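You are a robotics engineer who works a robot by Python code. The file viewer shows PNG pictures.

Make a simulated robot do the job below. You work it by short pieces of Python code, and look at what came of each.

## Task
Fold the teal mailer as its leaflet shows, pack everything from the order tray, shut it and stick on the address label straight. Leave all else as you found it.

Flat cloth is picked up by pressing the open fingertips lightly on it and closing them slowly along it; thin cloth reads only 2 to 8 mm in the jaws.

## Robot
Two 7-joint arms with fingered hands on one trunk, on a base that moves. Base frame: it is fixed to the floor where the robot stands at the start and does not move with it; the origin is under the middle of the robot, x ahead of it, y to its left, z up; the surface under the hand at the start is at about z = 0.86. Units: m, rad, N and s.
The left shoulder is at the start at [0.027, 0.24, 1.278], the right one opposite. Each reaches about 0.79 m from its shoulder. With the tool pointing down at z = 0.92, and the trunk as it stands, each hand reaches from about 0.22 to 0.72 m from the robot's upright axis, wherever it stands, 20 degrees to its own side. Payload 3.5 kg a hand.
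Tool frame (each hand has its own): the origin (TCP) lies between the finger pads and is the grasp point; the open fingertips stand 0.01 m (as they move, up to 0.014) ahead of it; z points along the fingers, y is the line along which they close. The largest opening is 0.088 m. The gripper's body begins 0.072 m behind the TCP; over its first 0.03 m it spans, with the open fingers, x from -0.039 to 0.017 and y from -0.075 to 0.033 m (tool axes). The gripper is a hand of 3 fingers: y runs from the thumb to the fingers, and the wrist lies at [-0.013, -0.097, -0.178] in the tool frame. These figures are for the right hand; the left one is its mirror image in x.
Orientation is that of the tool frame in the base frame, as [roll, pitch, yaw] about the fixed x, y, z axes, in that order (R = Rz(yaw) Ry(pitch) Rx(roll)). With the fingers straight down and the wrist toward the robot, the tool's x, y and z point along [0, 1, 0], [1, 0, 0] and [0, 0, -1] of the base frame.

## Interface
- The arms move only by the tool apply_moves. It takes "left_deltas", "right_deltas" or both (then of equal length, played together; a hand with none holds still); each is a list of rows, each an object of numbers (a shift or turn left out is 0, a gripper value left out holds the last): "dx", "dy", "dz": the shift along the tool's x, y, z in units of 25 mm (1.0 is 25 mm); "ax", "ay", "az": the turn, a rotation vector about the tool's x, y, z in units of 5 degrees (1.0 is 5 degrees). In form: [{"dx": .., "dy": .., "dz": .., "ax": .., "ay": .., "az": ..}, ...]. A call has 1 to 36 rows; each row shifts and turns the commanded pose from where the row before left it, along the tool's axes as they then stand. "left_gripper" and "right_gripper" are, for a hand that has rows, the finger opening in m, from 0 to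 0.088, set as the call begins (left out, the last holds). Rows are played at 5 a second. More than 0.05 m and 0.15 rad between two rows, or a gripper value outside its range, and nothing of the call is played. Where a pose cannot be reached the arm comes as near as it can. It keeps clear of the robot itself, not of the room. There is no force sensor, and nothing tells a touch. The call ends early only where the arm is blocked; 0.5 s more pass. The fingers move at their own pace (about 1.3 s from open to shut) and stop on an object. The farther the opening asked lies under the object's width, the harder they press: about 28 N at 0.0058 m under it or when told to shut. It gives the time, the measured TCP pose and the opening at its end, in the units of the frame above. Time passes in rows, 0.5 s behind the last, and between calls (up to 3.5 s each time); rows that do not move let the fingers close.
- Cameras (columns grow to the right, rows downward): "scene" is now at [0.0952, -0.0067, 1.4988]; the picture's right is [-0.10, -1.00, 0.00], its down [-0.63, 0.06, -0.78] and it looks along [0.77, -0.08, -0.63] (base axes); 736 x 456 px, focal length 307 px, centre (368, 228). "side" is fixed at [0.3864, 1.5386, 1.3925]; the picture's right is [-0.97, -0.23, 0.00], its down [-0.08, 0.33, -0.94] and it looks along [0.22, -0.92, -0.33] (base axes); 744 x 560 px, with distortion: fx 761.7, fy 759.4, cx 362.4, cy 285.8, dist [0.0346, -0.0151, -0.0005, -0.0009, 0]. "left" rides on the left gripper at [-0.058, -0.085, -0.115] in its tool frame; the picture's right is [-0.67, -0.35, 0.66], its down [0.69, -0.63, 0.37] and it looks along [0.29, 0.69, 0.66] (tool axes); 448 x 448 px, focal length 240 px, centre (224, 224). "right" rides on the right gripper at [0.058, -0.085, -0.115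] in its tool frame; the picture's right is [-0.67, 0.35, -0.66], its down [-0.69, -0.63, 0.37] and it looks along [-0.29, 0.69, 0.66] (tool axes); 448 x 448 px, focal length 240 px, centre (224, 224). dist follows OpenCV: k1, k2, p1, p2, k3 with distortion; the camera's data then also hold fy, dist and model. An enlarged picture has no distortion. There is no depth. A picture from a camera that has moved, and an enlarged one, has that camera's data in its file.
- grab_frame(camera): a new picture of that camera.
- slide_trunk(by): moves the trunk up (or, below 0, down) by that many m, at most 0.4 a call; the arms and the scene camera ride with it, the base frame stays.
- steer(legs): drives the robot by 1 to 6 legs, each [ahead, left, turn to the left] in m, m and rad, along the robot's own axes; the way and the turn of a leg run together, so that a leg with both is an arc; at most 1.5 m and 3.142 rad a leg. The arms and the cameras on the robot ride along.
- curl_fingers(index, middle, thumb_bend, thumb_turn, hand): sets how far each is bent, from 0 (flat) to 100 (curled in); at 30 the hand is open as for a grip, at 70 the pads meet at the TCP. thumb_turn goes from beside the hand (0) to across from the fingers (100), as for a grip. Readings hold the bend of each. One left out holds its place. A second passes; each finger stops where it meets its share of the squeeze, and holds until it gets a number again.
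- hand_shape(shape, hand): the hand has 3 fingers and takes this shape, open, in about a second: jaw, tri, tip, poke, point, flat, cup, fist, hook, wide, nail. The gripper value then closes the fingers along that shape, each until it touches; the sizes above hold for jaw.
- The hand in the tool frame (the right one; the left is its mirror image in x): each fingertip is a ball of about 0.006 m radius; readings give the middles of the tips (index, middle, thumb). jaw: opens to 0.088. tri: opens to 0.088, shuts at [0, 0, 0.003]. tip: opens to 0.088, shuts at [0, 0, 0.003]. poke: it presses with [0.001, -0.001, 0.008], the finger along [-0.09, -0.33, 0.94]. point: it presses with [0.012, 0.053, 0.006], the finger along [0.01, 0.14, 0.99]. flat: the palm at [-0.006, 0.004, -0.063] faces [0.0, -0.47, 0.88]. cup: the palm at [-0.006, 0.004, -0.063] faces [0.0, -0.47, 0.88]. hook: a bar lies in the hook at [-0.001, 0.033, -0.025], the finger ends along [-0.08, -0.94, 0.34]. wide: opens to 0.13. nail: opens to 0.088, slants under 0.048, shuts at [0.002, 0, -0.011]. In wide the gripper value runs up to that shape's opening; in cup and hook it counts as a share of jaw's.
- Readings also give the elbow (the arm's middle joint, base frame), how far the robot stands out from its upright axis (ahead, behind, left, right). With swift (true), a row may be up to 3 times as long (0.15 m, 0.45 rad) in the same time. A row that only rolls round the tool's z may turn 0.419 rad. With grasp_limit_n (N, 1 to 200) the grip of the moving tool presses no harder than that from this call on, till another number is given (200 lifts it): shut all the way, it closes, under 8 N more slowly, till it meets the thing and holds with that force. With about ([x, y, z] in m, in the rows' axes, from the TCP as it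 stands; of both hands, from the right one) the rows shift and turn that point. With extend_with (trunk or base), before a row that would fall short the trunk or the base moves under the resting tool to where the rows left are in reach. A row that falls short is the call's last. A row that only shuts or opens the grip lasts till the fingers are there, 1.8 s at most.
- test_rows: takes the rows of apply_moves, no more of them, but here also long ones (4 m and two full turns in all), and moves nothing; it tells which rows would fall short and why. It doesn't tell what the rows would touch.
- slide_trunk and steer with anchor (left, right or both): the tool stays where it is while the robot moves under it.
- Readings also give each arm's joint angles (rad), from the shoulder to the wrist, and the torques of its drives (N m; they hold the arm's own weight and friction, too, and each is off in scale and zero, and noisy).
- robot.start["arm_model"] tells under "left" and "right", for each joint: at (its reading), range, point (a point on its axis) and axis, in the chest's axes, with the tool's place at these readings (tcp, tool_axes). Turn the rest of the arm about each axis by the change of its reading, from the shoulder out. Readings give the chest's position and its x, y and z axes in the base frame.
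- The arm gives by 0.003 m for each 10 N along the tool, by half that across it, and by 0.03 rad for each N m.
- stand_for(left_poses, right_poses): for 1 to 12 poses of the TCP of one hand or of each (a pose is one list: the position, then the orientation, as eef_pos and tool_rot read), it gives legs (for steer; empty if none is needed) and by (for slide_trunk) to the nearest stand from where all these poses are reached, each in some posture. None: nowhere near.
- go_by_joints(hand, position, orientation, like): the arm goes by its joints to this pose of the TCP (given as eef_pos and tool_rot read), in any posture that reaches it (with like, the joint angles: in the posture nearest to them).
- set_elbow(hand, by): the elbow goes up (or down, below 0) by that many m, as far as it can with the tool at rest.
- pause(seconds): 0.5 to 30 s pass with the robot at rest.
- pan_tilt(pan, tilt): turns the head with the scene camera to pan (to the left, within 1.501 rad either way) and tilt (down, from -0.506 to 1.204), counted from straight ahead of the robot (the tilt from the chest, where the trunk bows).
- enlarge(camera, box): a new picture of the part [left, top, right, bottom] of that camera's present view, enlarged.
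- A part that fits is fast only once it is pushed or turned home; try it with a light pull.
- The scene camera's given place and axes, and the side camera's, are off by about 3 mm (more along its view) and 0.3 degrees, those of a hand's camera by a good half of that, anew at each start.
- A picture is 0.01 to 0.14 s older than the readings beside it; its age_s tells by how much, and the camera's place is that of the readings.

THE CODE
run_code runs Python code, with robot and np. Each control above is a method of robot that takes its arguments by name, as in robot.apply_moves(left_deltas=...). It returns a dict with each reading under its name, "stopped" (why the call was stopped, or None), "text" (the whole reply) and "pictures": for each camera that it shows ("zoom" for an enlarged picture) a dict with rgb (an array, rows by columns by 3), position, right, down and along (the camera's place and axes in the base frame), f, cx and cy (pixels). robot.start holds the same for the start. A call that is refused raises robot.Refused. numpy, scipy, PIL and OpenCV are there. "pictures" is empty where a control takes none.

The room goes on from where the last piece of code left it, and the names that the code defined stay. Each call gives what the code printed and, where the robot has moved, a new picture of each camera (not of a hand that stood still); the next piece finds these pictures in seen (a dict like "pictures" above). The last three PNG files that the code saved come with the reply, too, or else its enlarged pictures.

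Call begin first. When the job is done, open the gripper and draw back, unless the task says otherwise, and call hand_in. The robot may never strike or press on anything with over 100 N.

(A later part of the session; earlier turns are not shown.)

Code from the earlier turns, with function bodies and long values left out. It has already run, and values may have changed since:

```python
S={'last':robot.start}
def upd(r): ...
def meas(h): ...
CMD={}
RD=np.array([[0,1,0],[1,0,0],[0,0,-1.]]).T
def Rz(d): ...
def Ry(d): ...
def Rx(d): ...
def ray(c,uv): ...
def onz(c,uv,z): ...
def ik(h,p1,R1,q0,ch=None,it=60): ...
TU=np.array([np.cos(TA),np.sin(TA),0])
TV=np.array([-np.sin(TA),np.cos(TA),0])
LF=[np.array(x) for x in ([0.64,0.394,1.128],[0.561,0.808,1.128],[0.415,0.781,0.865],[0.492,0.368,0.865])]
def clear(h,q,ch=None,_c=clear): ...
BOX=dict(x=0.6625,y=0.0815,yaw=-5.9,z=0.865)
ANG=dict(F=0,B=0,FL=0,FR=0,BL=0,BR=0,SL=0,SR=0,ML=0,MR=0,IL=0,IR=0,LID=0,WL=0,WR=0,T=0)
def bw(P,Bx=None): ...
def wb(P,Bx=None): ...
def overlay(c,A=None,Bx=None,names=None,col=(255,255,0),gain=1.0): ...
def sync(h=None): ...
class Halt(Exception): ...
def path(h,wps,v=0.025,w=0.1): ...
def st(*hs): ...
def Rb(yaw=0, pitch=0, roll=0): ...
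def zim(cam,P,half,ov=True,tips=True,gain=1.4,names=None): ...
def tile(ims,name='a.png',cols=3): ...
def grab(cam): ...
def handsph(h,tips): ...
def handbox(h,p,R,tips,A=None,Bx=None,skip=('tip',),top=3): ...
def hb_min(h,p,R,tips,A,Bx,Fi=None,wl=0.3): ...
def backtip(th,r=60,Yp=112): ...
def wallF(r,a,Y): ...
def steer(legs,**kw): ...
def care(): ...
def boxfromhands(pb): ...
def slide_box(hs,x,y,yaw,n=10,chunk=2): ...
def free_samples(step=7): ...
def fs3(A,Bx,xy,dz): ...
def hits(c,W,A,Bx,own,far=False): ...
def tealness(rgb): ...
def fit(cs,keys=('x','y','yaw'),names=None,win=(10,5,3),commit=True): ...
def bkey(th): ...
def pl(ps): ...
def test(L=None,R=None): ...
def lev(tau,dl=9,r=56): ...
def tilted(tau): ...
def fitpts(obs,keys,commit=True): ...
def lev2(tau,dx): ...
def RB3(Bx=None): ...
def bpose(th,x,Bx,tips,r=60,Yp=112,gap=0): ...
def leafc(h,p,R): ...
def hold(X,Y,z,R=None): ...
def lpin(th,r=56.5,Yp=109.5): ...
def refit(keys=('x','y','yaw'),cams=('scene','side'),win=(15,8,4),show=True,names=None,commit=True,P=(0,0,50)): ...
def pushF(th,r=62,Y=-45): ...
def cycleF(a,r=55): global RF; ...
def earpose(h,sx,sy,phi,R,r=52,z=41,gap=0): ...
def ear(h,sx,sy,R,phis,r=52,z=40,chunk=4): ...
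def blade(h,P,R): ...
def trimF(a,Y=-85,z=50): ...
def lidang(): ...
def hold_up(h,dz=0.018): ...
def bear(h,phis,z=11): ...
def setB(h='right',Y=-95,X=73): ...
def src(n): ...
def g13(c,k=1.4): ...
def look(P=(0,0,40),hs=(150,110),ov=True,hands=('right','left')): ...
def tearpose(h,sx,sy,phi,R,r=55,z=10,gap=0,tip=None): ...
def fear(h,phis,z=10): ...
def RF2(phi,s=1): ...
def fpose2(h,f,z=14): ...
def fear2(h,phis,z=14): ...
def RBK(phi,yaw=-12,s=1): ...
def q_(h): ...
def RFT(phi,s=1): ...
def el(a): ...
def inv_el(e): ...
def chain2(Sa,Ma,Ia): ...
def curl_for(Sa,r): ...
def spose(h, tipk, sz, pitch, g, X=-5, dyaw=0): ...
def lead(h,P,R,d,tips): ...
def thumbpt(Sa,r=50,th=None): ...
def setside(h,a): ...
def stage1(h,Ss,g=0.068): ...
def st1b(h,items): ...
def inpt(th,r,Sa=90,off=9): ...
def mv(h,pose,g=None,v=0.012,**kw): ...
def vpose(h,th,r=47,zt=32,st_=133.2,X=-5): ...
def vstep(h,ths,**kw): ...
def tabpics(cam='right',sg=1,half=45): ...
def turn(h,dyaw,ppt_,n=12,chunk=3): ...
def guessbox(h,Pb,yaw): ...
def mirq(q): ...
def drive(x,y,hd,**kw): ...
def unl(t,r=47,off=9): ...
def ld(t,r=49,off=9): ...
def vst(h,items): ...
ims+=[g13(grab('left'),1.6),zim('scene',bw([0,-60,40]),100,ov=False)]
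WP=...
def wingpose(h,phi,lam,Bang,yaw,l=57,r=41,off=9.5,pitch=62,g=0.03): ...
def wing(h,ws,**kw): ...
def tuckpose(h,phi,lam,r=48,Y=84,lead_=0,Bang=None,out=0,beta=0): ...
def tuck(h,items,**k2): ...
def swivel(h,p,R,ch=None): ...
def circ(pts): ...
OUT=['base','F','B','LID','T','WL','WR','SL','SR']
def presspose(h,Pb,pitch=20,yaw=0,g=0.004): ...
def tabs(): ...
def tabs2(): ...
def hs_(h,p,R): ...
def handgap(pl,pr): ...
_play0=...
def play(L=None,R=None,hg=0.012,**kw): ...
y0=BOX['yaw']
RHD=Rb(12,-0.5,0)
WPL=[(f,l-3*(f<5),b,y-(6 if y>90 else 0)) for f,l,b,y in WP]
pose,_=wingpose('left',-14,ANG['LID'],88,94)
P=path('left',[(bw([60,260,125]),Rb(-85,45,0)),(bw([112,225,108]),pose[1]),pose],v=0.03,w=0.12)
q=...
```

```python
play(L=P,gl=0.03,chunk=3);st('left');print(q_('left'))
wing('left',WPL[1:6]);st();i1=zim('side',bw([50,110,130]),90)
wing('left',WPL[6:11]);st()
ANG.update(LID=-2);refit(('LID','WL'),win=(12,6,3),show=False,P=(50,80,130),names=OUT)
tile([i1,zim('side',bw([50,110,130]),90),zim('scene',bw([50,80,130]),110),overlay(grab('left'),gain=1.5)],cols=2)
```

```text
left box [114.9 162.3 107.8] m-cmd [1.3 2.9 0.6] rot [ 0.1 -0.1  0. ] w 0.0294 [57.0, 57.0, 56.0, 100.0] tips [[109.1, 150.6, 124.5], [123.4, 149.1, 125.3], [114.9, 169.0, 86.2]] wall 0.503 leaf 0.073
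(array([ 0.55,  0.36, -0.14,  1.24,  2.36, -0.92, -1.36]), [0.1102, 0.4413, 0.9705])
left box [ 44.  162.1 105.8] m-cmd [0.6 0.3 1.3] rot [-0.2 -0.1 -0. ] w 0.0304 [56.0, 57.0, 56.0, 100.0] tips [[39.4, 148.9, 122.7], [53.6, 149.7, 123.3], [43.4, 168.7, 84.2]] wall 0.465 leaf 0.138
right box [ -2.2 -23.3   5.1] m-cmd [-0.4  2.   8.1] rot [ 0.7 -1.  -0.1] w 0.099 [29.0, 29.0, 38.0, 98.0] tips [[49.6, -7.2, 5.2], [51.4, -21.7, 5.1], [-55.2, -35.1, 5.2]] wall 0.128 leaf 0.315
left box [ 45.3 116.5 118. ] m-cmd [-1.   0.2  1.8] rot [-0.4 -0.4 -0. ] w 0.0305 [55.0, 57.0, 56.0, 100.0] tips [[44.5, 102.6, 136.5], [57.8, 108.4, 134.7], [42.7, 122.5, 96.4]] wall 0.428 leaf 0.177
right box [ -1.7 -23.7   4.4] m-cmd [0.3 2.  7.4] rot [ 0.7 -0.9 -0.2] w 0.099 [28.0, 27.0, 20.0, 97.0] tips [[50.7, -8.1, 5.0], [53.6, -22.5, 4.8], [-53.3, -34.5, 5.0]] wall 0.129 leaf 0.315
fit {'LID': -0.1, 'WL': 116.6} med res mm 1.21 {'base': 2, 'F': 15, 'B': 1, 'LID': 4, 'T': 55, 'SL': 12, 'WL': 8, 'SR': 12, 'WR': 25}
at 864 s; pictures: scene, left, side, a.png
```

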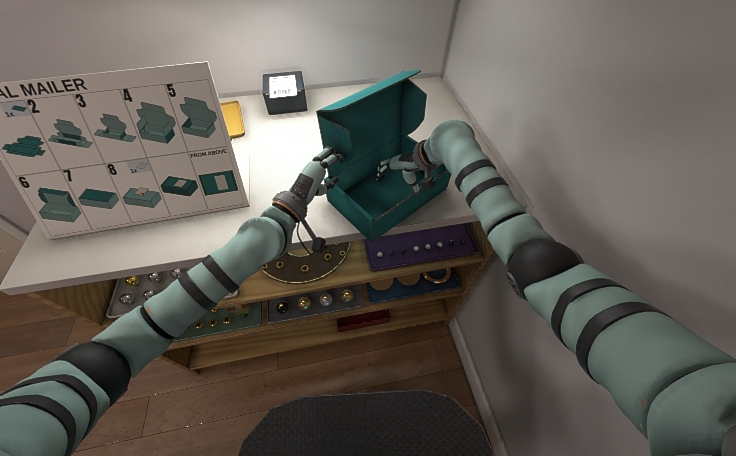

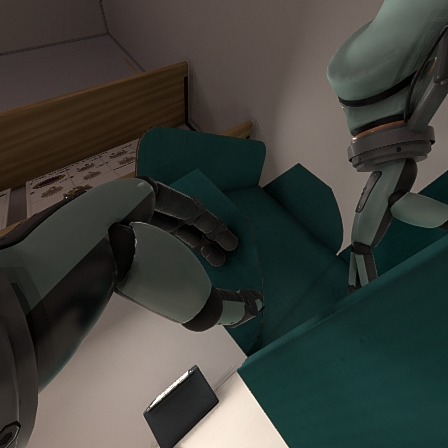

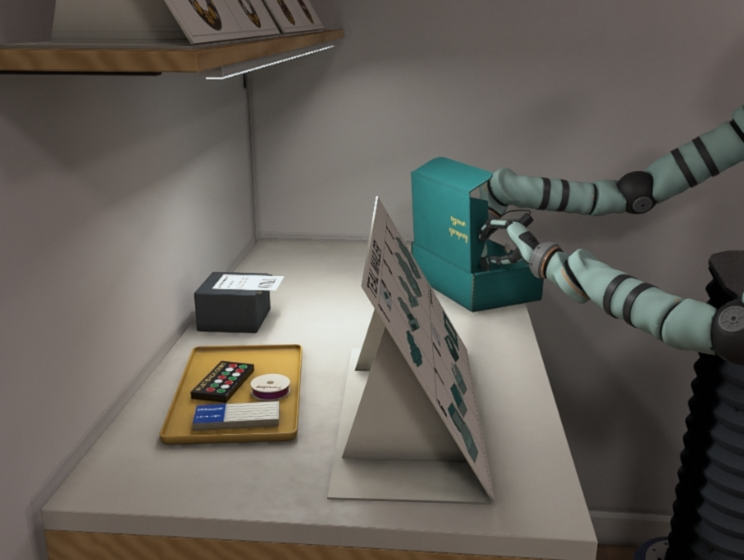

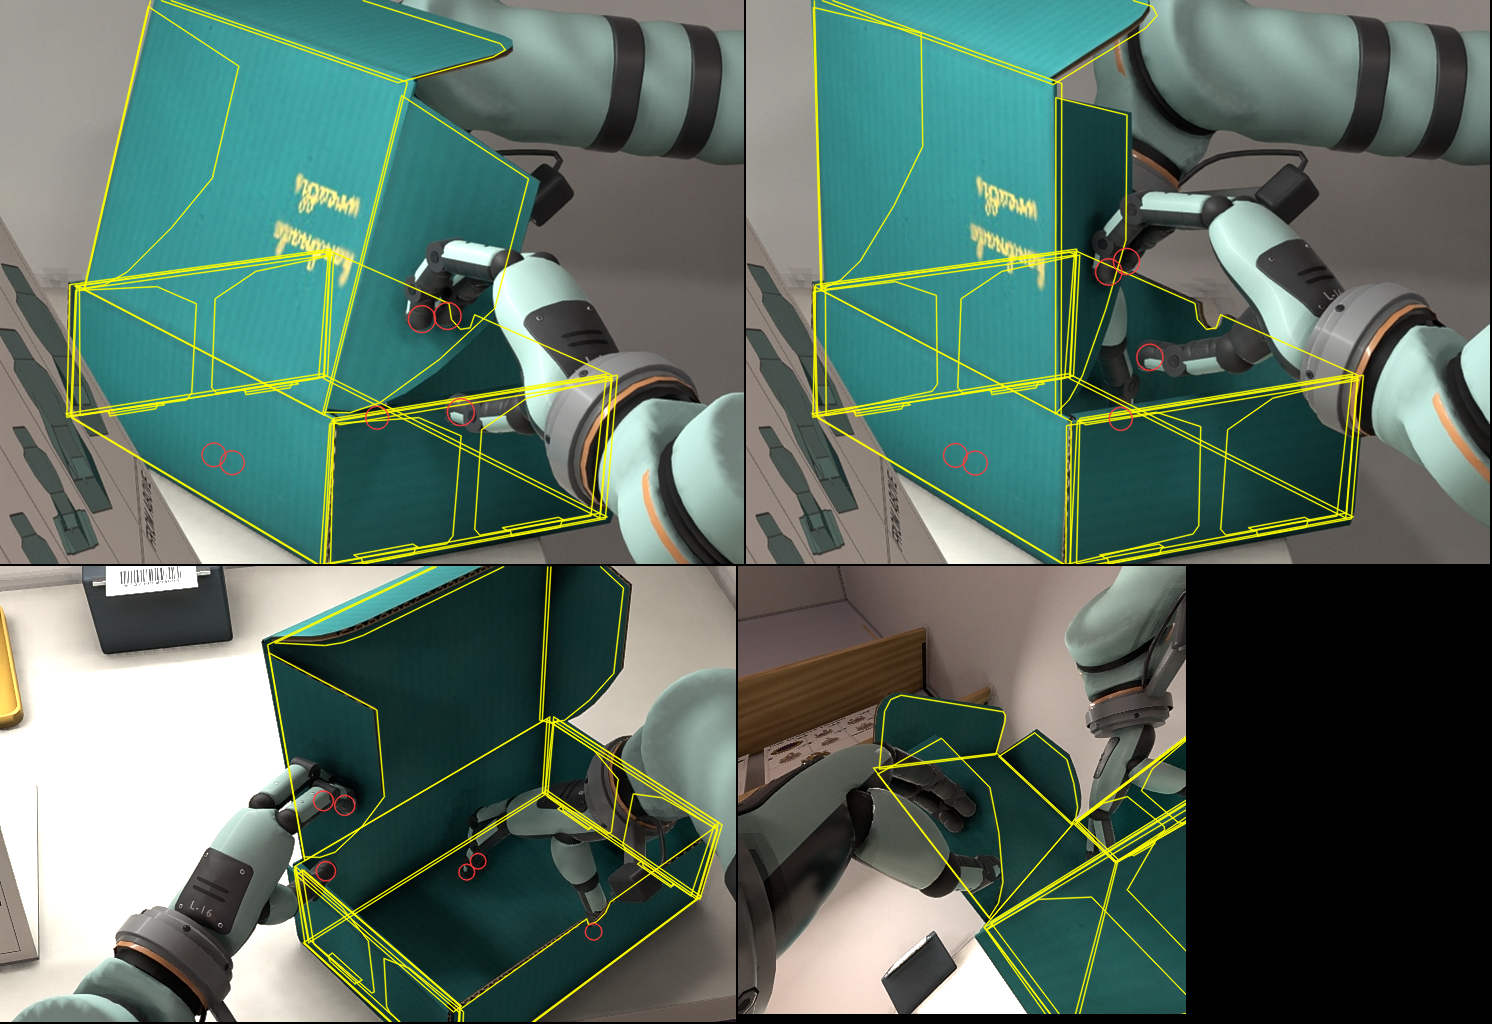

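```python
st()
print(BOX, ANG)
print(WPL)
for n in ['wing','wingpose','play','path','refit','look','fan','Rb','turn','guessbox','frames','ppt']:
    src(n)
```

```text
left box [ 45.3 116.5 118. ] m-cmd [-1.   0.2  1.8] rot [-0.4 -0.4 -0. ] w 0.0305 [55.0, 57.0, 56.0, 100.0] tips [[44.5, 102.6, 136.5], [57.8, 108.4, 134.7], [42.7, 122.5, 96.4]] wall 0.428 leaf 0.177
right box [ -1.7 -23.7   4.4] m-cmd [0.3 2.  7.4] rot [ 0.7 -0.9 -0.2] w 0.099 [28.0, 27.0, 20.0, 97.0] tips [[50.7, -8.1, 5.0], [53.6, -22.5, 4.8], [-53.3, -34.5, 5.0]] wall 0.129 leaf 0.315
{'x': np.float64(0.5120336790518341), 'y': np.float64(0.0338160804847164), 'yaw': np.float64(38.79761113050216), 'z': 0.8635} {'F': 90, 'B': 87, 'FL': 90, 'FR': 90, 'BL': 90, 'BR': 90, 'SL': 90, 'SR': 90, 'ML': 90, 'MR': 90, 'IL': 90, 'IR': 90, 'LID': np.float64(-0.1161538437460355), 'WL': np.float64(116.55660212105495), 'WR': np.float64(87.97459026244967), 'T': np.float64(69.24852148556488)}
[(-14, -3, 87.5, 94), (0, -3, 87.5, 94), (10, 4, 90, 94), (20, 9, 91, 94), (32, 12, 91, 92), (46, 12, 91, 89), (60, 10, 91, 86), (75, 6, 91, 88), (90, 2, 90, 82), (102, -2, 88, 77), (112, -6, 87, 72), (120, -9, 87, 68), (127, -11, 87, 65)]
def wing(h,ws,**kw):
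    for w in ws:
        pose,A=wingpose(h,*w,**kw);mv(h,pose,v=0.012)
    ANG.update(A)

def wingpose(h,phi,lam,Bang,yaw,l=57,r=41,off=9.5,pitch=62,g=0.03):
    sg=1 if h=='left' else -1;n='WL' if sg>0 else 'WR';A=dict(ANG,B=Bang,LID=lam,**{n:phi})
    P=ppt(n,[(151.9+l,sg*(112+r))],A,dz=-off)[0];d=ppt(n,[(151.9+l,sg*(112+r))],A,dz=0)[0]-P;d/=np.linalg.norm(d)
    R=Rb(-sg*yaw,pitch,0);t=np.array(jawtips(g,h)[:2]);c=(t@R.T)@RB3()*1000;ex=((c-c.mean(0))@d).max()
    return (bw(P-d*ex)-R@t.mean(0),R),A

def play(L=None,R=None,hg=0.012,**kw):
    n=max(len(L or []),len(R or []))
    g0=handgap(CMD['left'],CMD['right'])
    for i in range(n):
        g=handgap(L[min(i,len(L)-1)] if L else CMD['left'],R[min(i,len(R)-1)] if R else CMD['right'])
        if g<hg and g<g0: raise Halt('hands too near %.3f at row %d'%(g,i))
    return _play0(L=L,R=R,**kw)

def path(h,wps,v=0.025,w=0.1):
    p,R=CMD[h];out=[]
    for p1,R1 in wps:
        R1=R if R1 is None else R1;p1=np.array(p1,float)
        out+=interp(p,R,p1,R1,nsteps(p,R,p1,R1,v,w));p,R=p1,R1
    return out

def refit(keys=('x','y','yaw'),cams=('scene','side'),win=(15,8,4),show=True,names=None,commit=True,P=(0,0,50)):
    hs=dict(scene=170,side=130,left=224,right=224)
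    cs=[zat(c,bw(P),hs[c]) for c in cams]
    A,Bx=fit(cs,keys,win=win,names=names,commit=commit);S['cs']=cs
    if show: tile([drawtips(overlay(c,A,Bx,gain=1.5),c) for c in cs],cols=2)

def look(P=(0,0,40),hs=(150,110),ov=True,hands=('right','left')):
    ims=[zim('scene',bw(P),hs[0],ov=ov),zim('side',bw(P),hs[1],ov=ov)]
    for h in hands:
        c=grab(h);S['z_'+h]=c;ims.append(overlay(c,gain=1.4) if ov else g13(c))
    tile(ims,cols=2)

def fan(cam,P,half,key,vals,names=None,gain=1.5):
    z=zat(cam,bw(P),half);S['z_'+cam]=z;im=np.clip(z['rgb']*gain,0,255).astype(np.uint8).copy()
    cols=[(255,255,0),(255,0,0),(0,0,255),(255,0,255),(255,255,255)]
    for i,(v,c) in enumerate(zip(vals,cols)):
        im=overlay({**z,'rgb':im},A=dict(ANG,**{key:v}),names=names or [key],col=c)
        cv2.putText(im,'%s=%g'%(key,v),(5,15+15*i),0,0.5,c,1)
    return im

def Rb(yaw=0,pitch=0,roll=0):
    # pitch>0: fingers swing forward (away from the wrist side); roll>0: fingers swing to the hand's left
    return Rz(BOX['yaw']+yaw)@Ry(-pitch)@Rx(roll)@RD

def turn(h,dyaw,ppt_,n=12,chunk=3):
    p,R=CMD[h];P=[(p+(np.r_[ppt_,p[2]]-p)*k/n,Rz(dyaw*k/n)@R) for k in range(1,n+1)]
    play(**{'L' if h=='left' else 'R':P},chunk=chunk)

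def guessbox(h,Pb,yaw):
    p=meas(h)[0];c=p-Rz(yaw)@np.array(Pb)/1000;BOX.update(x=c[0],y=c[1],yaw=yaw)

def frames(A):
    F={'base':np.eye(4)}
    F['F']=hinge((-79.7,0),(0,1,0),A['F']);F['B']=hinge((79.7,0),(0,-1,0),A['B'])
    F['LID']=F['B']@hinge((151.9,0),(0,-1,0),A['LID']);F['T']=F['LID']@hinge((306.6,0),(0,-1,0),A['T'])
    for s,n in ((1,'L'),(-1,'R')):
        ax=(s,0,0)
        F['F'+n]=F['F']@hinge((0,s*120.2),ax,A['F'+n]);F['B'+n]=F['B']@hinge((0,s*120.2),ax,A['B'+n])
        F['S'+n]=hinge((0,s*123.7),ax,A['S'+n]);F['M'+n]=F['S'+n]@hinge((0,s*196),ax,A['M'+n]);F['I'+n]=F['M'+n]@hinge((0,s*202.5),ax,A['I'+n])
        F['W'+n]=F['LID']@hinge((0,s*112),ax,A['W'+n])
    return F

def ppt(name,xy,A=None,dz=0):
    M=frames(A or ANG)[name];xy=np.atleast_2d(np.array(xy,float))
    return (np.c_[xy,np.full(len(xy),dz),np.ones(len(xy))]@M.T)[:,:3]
at 864 s; pictures: none, as the robot has not moved
```

```python
wing('left',WPL[11:12])
refit(('x','y','yaw','LID','WL'),names=OUT,P=(90,0,110));st();print(BOX,ANG)
```

```text
fit {'x': 0.5134, 'y': 0.0333, 'yaw': 37.6, 'LID': -0.9, 'WL': 124.9} med res mm 0.84 {'base': 2, 'F': 12, 'B': 1, 'LID': 6, 'T': 55, 'SL': 12, 'WL': 12, 'SR': 12, 'WR': 26}
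left box [ 46.9 112.8 119. ] m-cmd [-0.2  0.6  1.5] rot [-0.2  0.1 -0.1] w 0.0299 [56.0, 58.0, 56.0, 100.0] tips [[47.7, 98.5, 135.4], [60.2, 105.7, 135.6], [43.7, 118.8, 97.4]] wall 0.424 leaf 0.183
right box [ -1.6 -22.7   4.2] m-cmd [0.6 2.1 7.2] rot [ 0.7 -0.9 -0.2] w 0.1004 [29.0, 27.0, 17.0, 97.0] tips [[49.2, -5.6, 5.5], [54.6, -20.1, 5.6], [-54.5, -35.1, 4.7]] wall 0.129 leaf 0.315
{'x': np.float64(0.5133598034948954), 'y': np.float64(0.03334251941555915), 'yaw': np.float64(37.62185673426367), 'z': 0.8635} {'F': 90, 'B': 87, 'FL': 90, 'FR': 90, 'BL': 90, 'BR': 90, 'SL': 90, 'SR': 90, 'ML': 90, 'MR': 90, 'IL': 90, 'IR': 90, 'LID': np.float64(-0.8923285272670105), 'WL': np.float64(124.86760956727522), 'WR': np.float64(87.97459026244967), 'T': np.float64(69.24852148556488)}
at 865 s; pictures: scene, left, side, a.png
```

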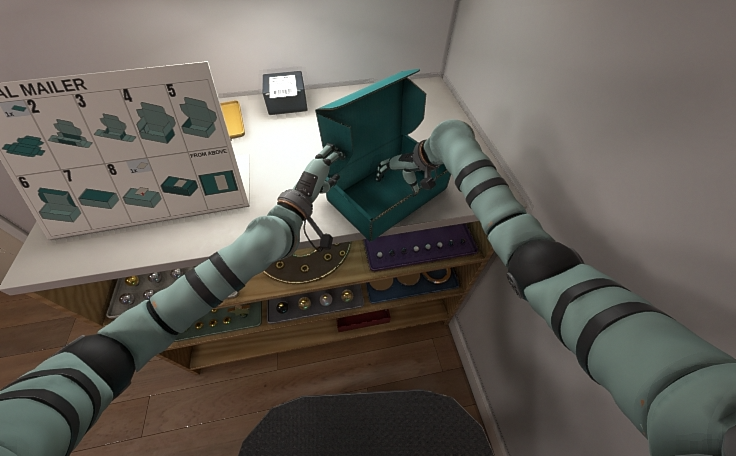

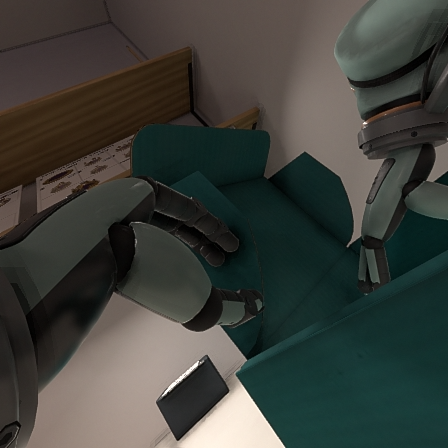

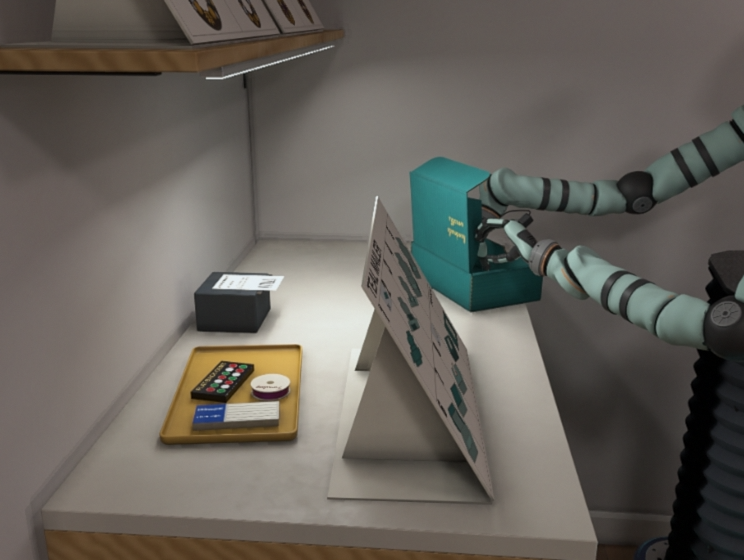

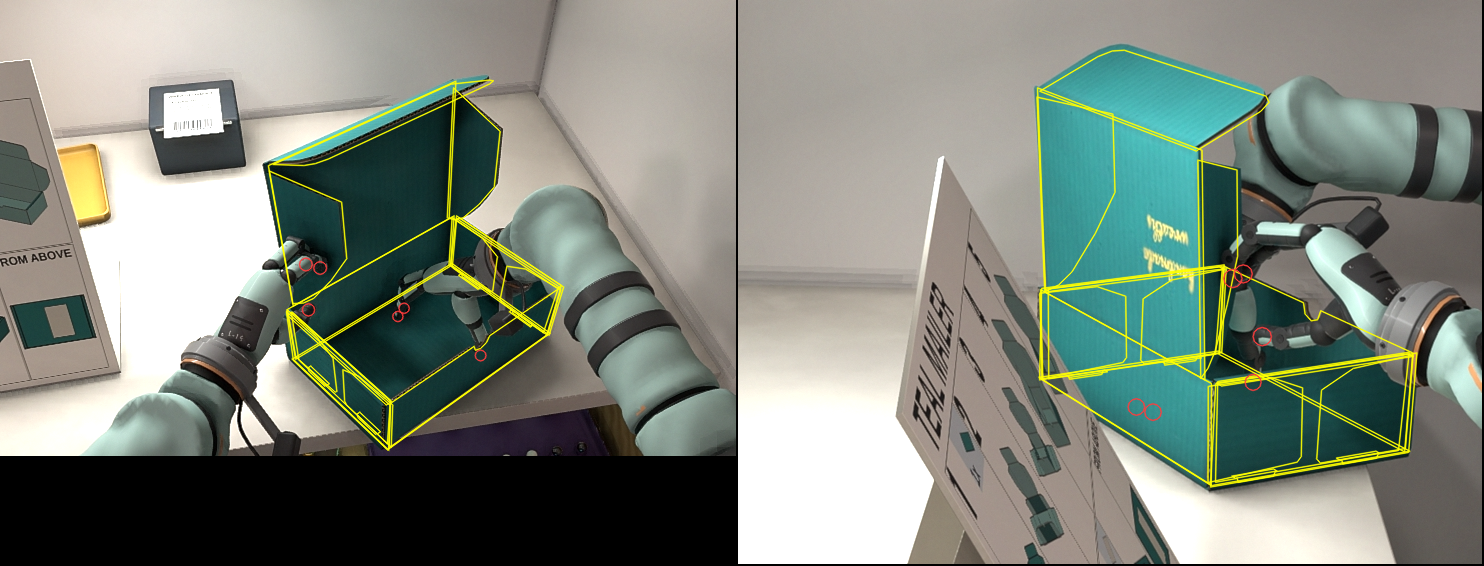

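```python
wing('left',[(125,-10,87,66)])
refit(('x','y','yaw','LID','WL'),names=OUT,P=(90,0,110),show=False);print(BOX,ANG['WL'])
wing('left',[WPL[10],WPL[8],(72,2,88,85),(55,2,88,85)])
ANG.update(WL=87,LID=-2,B=88)
refit(('x','y','yaw','LID','WL'),names=OUT,P=(90,0,110));st();print(BOX,ANG)
```

```text
fit {'x': 0.5153, 'y': 0.0348, 'yaw': 36.7, 'LID': -2.5, 'WL': 130.9} med res mm 0.69 {'base': 2, 'F': 12, 'B': 1, 'LID': 6, 'T': 53, 'SL': 11, 'WL': 15, 'SR': 12, 'WR': 26}
{'x': np.float64(0.5152751687536814), 'y': np.float64(0.03479296623677973), 'yaw': np.float64(36.68668852717277), 'z': 0.8635} 130.8598687674758
fit {'x': 0.5155, 'y': 0.0357, 'yaw': 36.9, 'LID': -1.5, 'WL': 88.8} med res mm 0.62 {'base': 2, 'F': 6, 'B': 1, 'LID': 5, 'T': 55, 'SL': 11, 'WL': 12, 'SR': 13, 'WR': 26}
left box [ 52.8 156.1 110.6] m-cmd [ 0.9 -0.8  0.1] rot [-0.2 -0.  -0.4] w 0.0301 [56.0, 56.0, 56.0, 100.0] tips [[49.0, 142.3, 127.0], [62.7, 143.8, 127.7], [51.8, 162.7, 89.0]] wall 0.468 leaf 0.127
right box [ -4.9 -24.    3.7] m-cmd [0.7 1.2 6.7] rot [ 0.5 -0.9 -0.4] w 0.1008 [29.0, 26.0, 16.0, 98.0] tips [[44.7, -7.1, 4.7], [52.0, -21.2, 5.3], [-57.5, -37.2, 4.1]] wall 0.128 leaf 0.316
{'x': np.float64(0.5155223500729538), 'y': np.float64(0.03566115610034077), 'yaw': np.float64(36.905676845267145), 'z': 0.8635} {'F': 90, 'B': 88, 'FL': 90, 'FR': 90, 'BL': 90, 'BR': 90, 'SL': 90, 'SR': 90, 'ML': 90, 'MR': 90, 'IL': 90, 'IR': 90, 'LID': np.float64(-1.4524091600897995), 'WL': np.float64(88.80634427116631), 'WR': np.float64(87.97459026244967), 'T': np.float64(69.24852148556488)}
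at 869 s; pictures: scene, left, side, a.png
```

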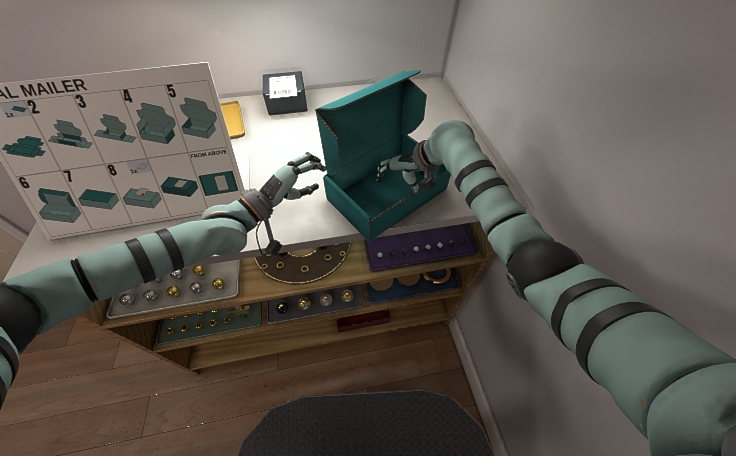

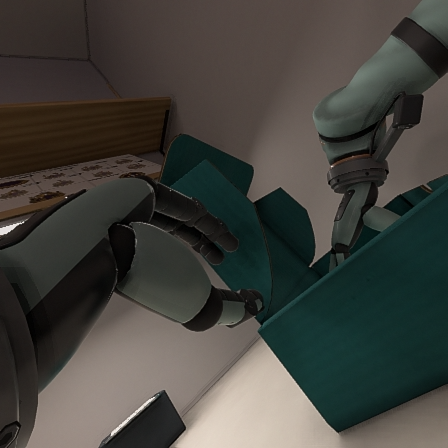

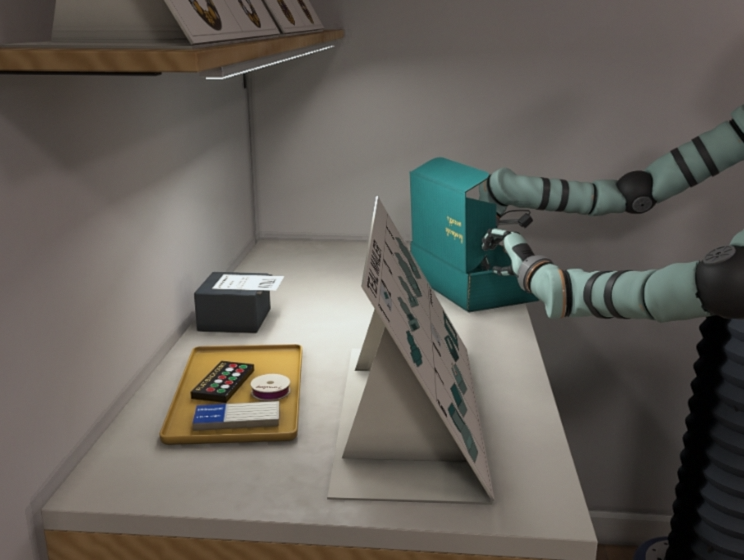

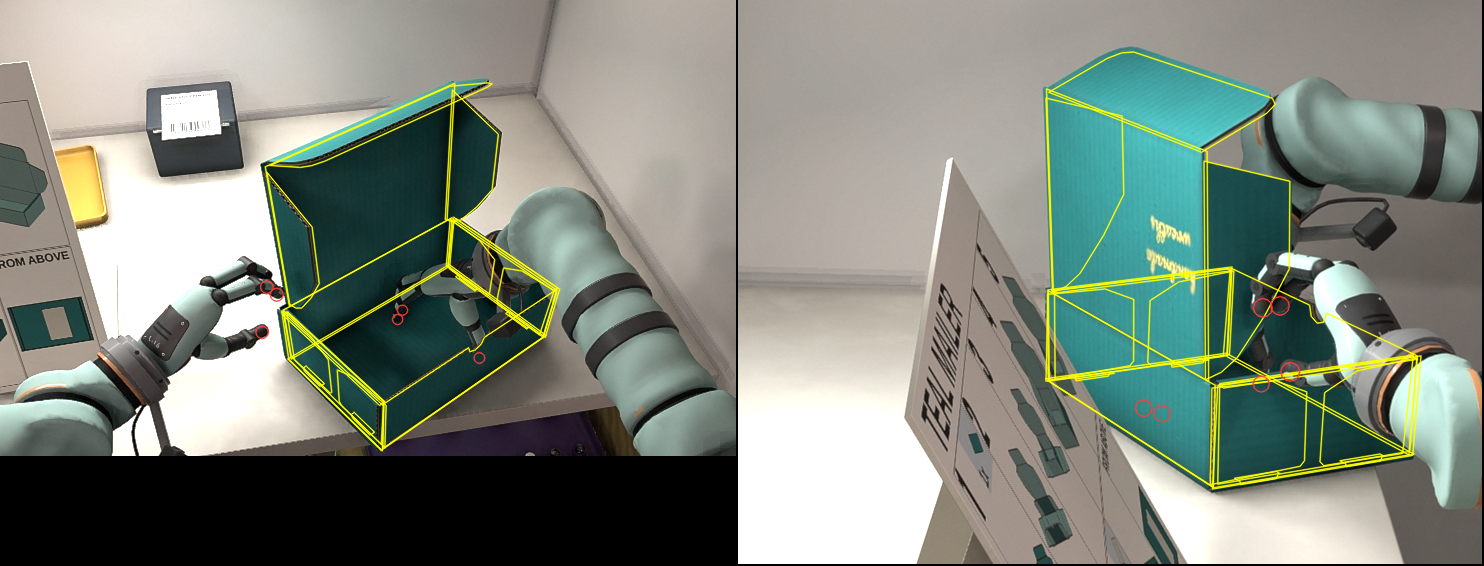

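```python
z=robot.enlarge(camera='side',box=[150,330,320,460]);S['ztray']=z['pictures']['zoom']
print(S['ztray']['rgb'].shape)
z2=robot.enlarge(camera='scene',box=[0,55,260,245])
```

```text
(564, 744, 3)
at 869 s; pictures: 1842_zoom.png, 1843_zoom.png
```

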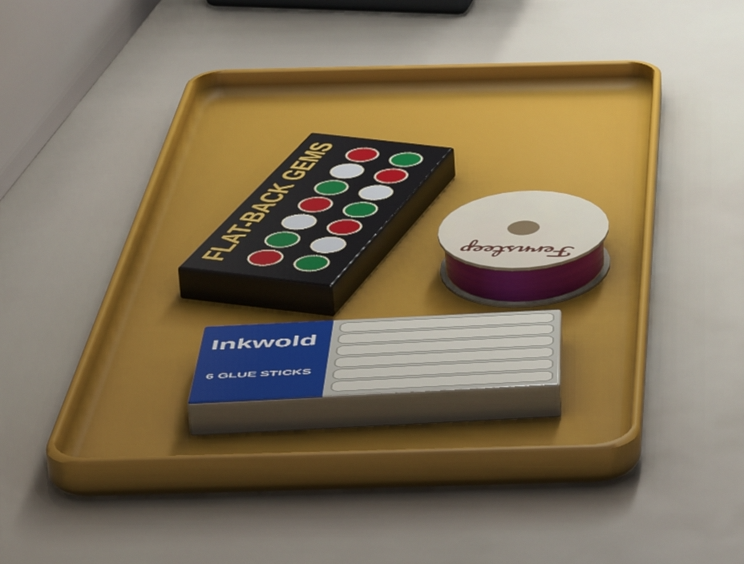

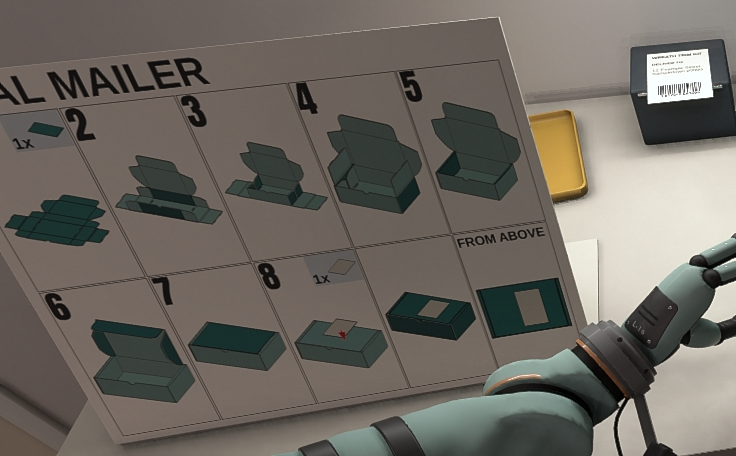

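```python
c=S['ztray'];z0=0.8635
def hgt(bot,top):
    P=onz(c,bot,z0);d=ray(c,top);o=c['position'];t=((P-o)[:2]@d[:2])/(d[:2]@d[:2]);return P,(o+d*t)[2]-z0
for nm,b,t in [('gem FL',(181,297),(179,267)),('gem FR',(333,315),(332,284)),('gem BR',(454,178),(454,149)),('glue L',(191,434),(188,402)),('glue R',(560,416),(559,385))]:
    print(nm,hgt(b,t))
for nm,pts,h in [('gem',[(179,267),(332,284),(454,149),(313,133)],0.0125),('glue',[(188,402),(559,385),(561,310),(204,326)],0.012),('spool',[(439,231),(608,224),(521,227),(523,191),(523,270)],0.016)]:
    P=np.array([onz(c,p,z0+h) for p in pts]);print(nm,P.round(4).tolist(),P.mean(0).round(4),[np.linalg.norm(P[i]-P[i-1]).round(4) for i in range(len(P))])
    print('  uv',(P@TU).round(3),(P@TV).round(3))
P=np.array([onz(c,p,0.8605+0.015) for p in [(45,460),(642,447),(663,62),(190,70)]]);print(P.round(3),(P@TU).round(3),(P@TV).round(3))
print(LF@TU,LF@TV if isinstance(LF,np.ndarray) else LF)
sc=grab('side')
for nm,p in [('tabFL',(597,542)),('tabBL',(44,510)),('plate',(328,498)),('plateF',(494,502)),('plateR',(350,350))]:
    P=onz(sc,p,0.8605);print(nm,P.round(3),(P@TU).round(3),(P@TV).round(3))
print(S['last']['text'])
```

```text
gem FL (array([0.8621, 0.6274, 0.8635]), np.float64(0.011301927066035167))
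gem FR (array([0.8071, 0.6273, 0.8635]), np.float64(0.011561455031271817))
gem BR (array([0.8055, 0.5198, 0.8635]), np.float64(0.011596350480584605))
glue L (array([0.8195, 0.7101, 0.8635]), np.float64(0.01134309059038463))
glue R (array([0.711 , 0.6727, 0.8635]), np.float64(0.011059338928338769))
gem [[0.8608, 0.6294, 0.876], [0.806, 0.6288, 0.876], [0.8043, 0.5214, 0.876], [0.8594, 0.5206, 0.876]] [0.8326 0.5751 0.876 ] [np.float64(0.1089), np.float64(0.0549), np.float64(0.1075), np.float64(0.0552)]
  uv [0.941 0.887 0.87  0.924] [0.502 0.509 0.403 0.394]
glue [[0.819, 0.7112, 0.8755], [0.7104, 0.6743, 0.8755], [0.7262, 0.6274, 0.8755], [0.8353, 0.6647, 0.8755]] [0.7727 0.6694 0.8755] [np.float64(0.0493), np.float64(0.1147), np.float64(0.0495), np.float64(0.1154)]
  uv [0.911 0.798 0.807 0.921] [0.589 0.567 0.519 0.54 ]
spool [[0.7829, 0.5905, 0.8795], [0.7284, 0.5721, 0.8795], [0.7567, 0.5812, 0.8795], [0.7656, 0.5547, 0.8795], [0.7452, 0.6109, 0.8795]] [0.7557 0.5819 0.8795] [np.float64(0.0429), np.float64(0.0575), np.float64(0.0297), np.float64(0.0279), np.float64(0.0598)]
  uv [0.858 0.802 0.831 0.836 0.824] [0.474 0.464 0.469 0.441 0.5  ]
[[0.846 0.753 0.876]
 [0.673 0.704 0.876]
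 [0.755 0.429 0.876]
 [0.928 0.478 0.876]] [0.943 0.766 0.807 0.986] [0.627 0.602 0.318 0.342]
[0.6891 0.6693 0.5209 0.5389] [array([0.64 , 0.394, 1.128]), array([0.561, 0.808, 1.128]), array([0.415, 0.781, 0.865]), array([0.492, 0.368, 0.865])]
tabFL [0.303 0.823 0.86 ] 0.416 0.772
tabBL [0.91 0.91 0.86] 1.029 0.773
plate [0.603 0.815 0.86 ] 0.712 0.722
plateF [0.415 0.778 0.86 ] 0.52 0.712
plateR [0.682 0.405 0.86 ] 0.732 0.305
time: 869.1
left_eef_pos: [0.464, 0.1922, 0.9741]
left_tool_rot: [2.057, 0.002, 0.72]
left_width: 0.0301
left_shape: jaw
left_bend: [56.0, 56.0, 56.0, 100.0]
left_fingertips: [[-0.0049, 0.0208, 0.0042], [0.0089, 0.0212, 0.0035], [-0.0005, -0.0222, 0.0042]]
left_joint angles: [0.817, 0.86, -1.134, 1.564, 0.991, 0.534, -0.173]
left_joint torques: [11.46, 5.52, 5.69, 1.6, -0.01, 0.58, 0.11]
left_elbow: [0.1448, 0.5394, 1.0711]
right_eef_pos: [0.526, 0.0135, 0.8672]
right_tool_rot: [3.134, 0.006, 2.452]
right_width: 0.1008
right_shape: wide
right_bend: [29.0, 26.0, 16.0, 98.0]
right_fingertips: [[0.0048, 0.0522, -0.0006], [-0.0106, 0.056, -0.0011], [-0.0005, -0.0542, -0.0008]]
right_joint angles: [0.929, 0.225, -0.206, 0.92, 1.169, -1.365, -0.276]
right_joint torques: [6.71, 1.3, -1.18, 1.01, -0.66, -1.17, -0.06]
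right_elbow: [0.193, -0.1368, 1.0367]
left joints allow a turn about the tool's z of: [3.316, -0.349]
trunk travel left (down, up): [-0.286, 0.169]
robot x, y, heading: [-0.0998, 0.1196, -0.007]
stands out: [0.684, 0.256, 0.492, 0.324]
chest position: [-0.1047, 0.1199, 1.2111]
chest axes: [[0.997, -0.0044, -0.0773], [0.0043, 1.0, -0.0006], [0.0773, 0.0003, 0.997]]
head pan, tilt: [-0.051, 0.852]
at 869 s; pictures: none, as the robot has not moved
```

```python
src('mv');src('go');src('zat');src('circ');print(S.get('margin'))
ITEM={'gem':dict(c=np.array([0.8335,0.5737]),yaw=89.3,L=0.108,W=0.055,H=0.0115),'glue':dict(c=np.array([0.7735,0.6675]),yaw=18.8,L=0.115,W=0.0495,H=0.0112),'spool':dict(c=np.array([0.7557,0.5819]),yaw=0,L=0.058,W=0.058,H=0.016)}
p,R=CMD['left']
P=path('left',[(p+np.array([-0.06,0.03,0.03]),R),(np.array([0.33,0.27,1.03]),Rz(-25)@Ry(-55)@RD)],v=0.02)
test(L=P);play(L=P)
p,R=CMD['right']
play(R=path('right',[(p+TU*0.05+TV*0.0,R)],v=0.006))
BOX['x']+=0.05*TU[0];BOX['y']+=0.05*TU[1]
refit(('x','y','yaw'),names=OUT,P=(0,0,90),win=(30,15,6,4));st()
```

```text
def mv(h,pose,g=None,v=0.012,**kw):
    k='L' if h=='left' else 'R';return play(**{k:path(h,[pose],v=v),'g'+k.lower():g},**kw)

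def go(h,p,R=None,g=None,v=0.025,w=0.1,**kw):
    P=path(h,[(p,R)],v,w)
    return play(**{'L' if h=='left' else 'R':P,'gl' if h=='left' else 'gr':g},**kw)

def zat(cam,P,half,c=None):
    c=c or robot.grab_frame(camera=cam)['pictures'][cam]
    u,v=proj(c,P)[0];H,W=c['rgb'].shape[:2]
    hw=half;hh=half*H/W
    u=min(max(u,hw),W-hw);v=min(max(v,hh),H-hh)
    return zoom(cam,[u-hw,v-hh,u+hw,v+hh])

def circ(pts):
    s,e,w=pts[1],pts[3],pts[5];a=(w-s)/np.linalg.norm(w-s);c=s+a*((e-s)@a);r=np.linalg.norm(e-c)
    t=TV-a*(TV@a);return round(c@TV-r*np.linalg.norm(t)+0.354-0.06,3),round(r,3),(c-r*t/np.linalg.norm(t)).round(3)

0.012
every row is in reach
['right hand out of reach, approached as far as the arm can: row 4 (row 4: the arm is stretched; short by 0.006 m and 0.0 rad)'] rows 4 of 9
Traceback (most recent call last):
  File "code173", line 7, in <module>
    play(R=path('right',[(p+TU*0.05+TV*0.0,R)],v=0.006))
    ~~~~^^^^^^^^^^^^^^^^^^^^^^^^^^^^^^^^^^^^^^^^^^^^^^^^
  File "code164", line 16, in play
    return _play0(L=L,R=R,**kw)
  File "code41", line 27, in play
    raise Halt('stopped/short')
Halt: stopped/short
at 875 s; pictures: scene, right, left, side
```

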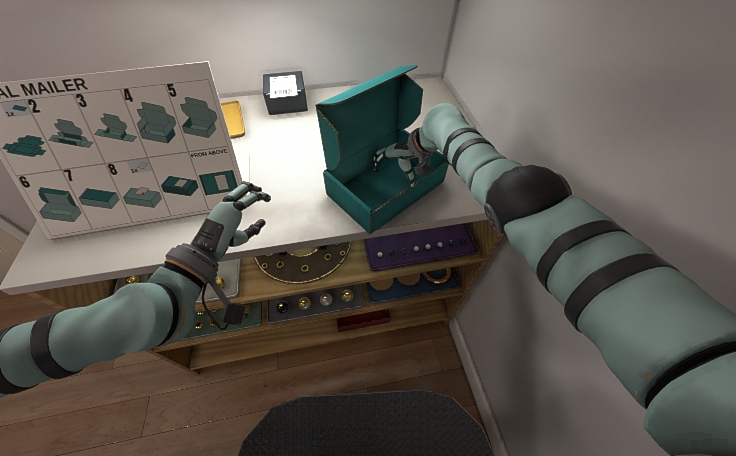

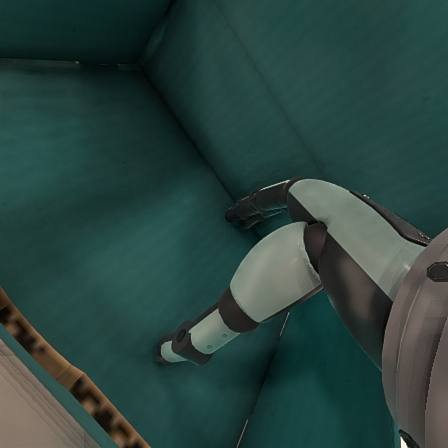

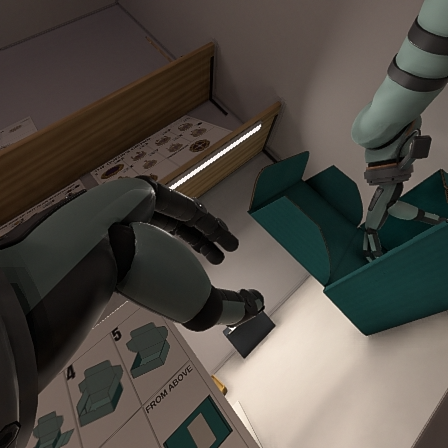

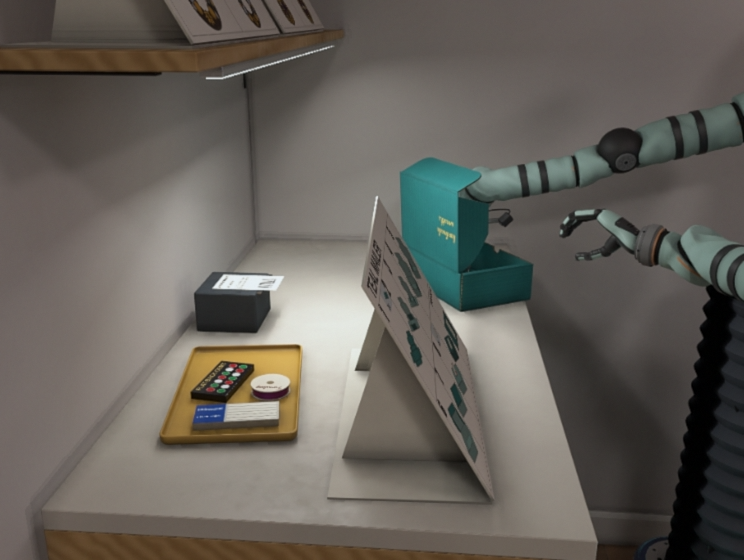

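```python
BOX['x']+=0.028*TU[0];BOX['y']+=0.028*TU[1]
refit(('x','y','yaw'),names=OUT,P=(0,0,90),win=(25,15,6,4),show=False);st('right')
p,R=meas('right');CMD['right']=(p,CMD['right'][1])
b=wb(p)
tips=S['last']['right_fingertips']
W=[(bw((b[0]-3,b[1],20)),R),(bw((-5,-20,60)),R),(bw((-10,-20,105)),R),(bw((-90,-5,135)),R)]
for w in W: print(handbox('right',*w,tips,skip=()))
P=path('right',W,v=0.015);test(R=P);play(R=P)
upd(robot.hand_shape(shape='jaw',hand='right'))
refit(('x','y','yaw','LID'),names=OUT,P=(0,0,90));st()
```

```text
fit {'x': 0.534, 'y': 0.0377, 'yaw': 38.7} med res mm 0.54 {'base': 1, 'F': 24, 'B': 1, 'LID': 5, 'T': 51, 'SL': 21, 'WL': 15, 'SR': 8, 'WR': 26}
right box [ 13.  -34.4   5. ] m-cmd [0. 0. 0.] rot [0. 0. 0.] w 0.0985 [32.0, 27.0, 38.0, 97.0] tips [[60.1, -19.6, 3.5], [68.0, -29.5, 5.5], [-38.4, -44.7, 4.8]] wall 0.161 leaf 0.317
[('B:fing', 1), ('B:fdist', 4), ('LID:fing', 7)]
[('F:tdist', 14), ('F:tip', 16), ('F:thumb', 17)]
[('LID:fing', 25), ('LID:fdist', 28), ('F:tip', 31)]
[('F:tip', 65), ('F:fdist', 78), ('T:fing', 86)]
every row is in reach
fit {'x': 0.5347, 'y': 0.0376, 'yaw': 38.8, 'LID': -1.0} med res mm 0.42 {'base': 2, 'F': 23, 'B': 1, 'LID': 5, 'T': 56, 'SL': 21, 'WL': 18, 'SR': 3, 'WR': 26}
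left box [-12.3 306.6 166.5] m-cmd [ 3.  -1.2  0. ] rot [-0.1  0.   0.1] w 0.0301 [56.0, 56.0, 56.0, 100.0] tips [[-9.8, 290.7, 181.1], [2.4, 297.1, 181.9], [-16.9, 314.7, 145.9]] wall 0.56 leaf 0.237
right box [-92.3  -3.6 129.3] m-cmd [-1.7 -0.6 -5.7] rot [-0.2  0.5 -0. ] w 0.0832 [30.0, 30.0, 27.0, 97.0] tips [[-43.9, 11.5, 127.3], [-41.7, -2.2, 126.4], [-141.8, -14.5, 127.8]] wall 0.077 leaf 0.365
at 881 s; pictures: scene, right, side, a.png
```

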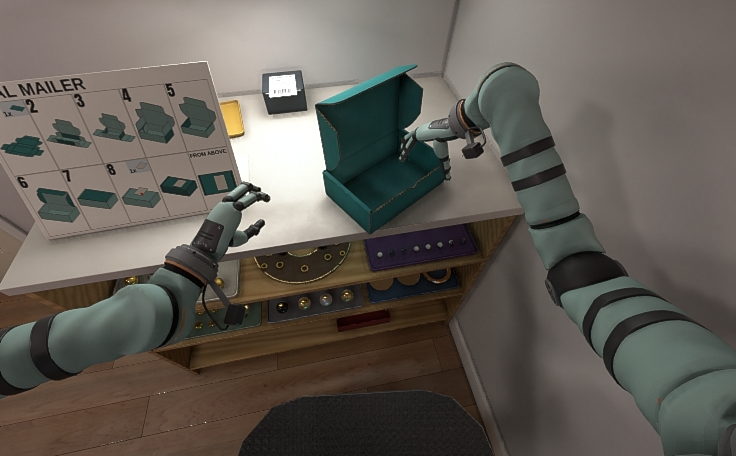

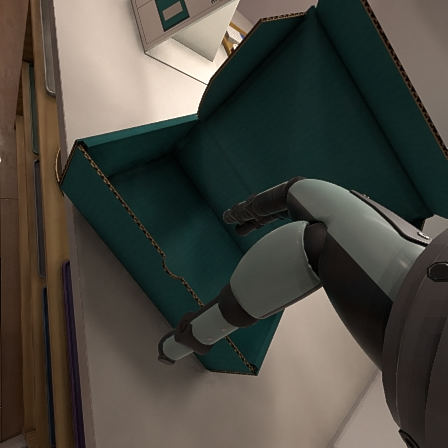

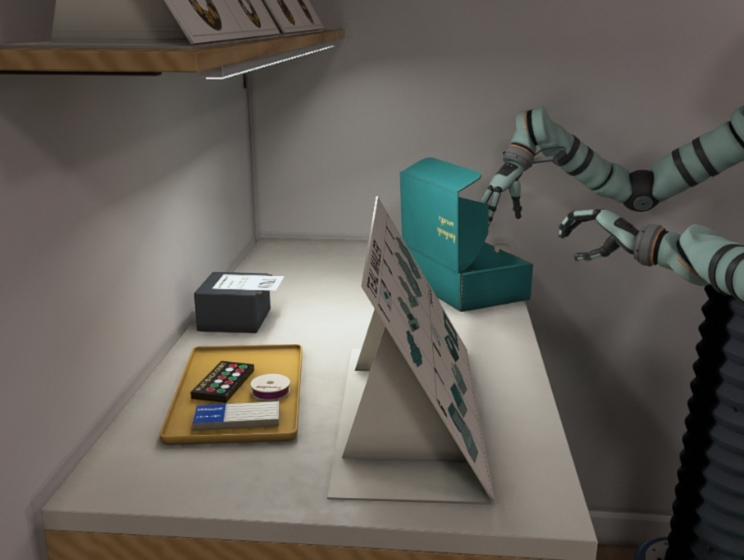

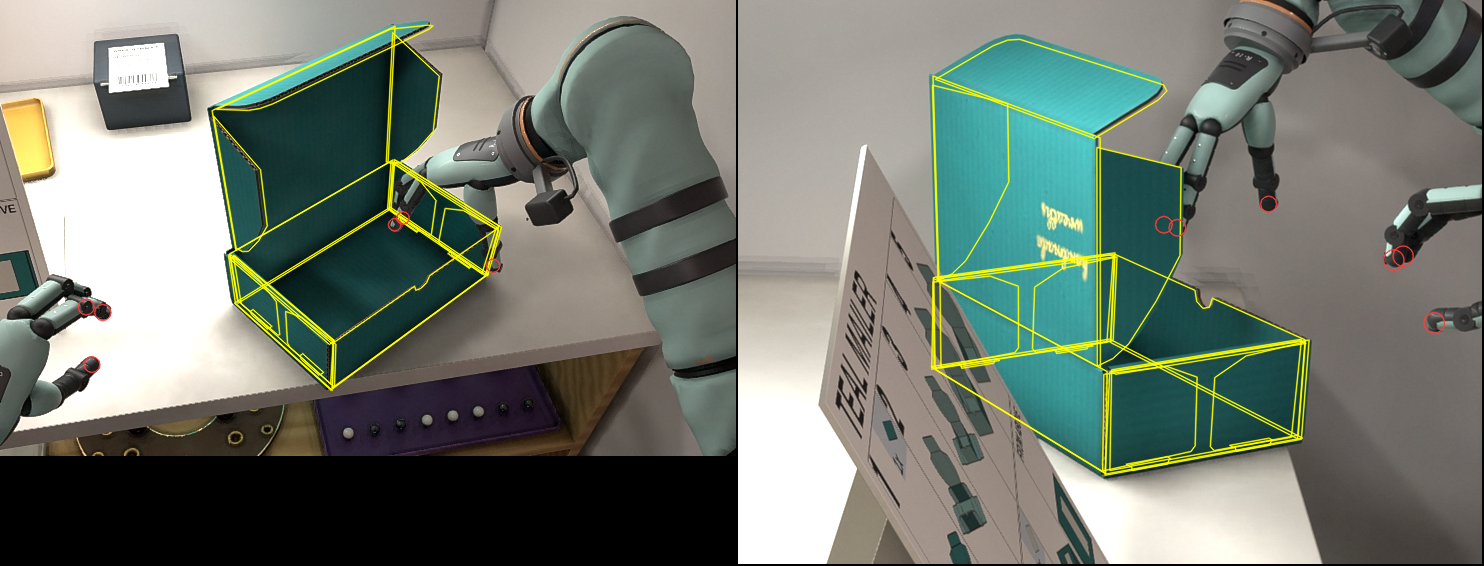

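```python
drive(-0.20,0.20,0)
def rob():
    x,y,h=S['last']['robot x, y, heading'];return np.array([x,y,0]),np.degrees(h)
def rp(a,l,z):
    o,h=rob();return o+Rz(h)@np.array([a,l,z])
def rR(yaw=0,pitch=0,roll=0):
    return Rz(rob()[1]+yaw)@Ry(-pitch)@Rx(roll)@RD
upd(robot.slide_trunk(by=0.07));sync()
L=path('left',[(rp(0.44,0.19,1.04),rR(0,10))],v=0.02);R=path('right',[(rp(0.44,-0.17,1.04),rR(0,10))],v=0.02)
test(L=L,R=R);play(L=L,R=R,gl=0.07,gr=0.07);st()
ims=[]
for pan,tilt in [(0.7,0.6),(1.4,0.6)]:
    upd(robot.pan_tilt(pan=pan,tilt=tilt));c=grab('scene');S['pan%d'%len(ims)]=c;ims.append(g13(c))
tile(ims,cols=2);print(S['last']['text'])
```

```text
robot [-0.1953, 0.2006, -0.0]
Traceback (most recent call last):
  File "code175", line 10, in <module>
    test(L=L,R=R);play(L=L,R=R,gl=0.07,gr=0.07);st()
    ~~~~^^^^^^^^^
  File "code46", line 9, in test
    t=robot.test_rows(**a)['text'];print('\n'.join(l for l in t.split('\n') if 'fingertips' not in l))
      ~~~~~~~~~~~~~~~^^^^^
Refused: give rows for one hand, or as many for the one as for the other
at 884 s; pictures: scene, right, left, side
```

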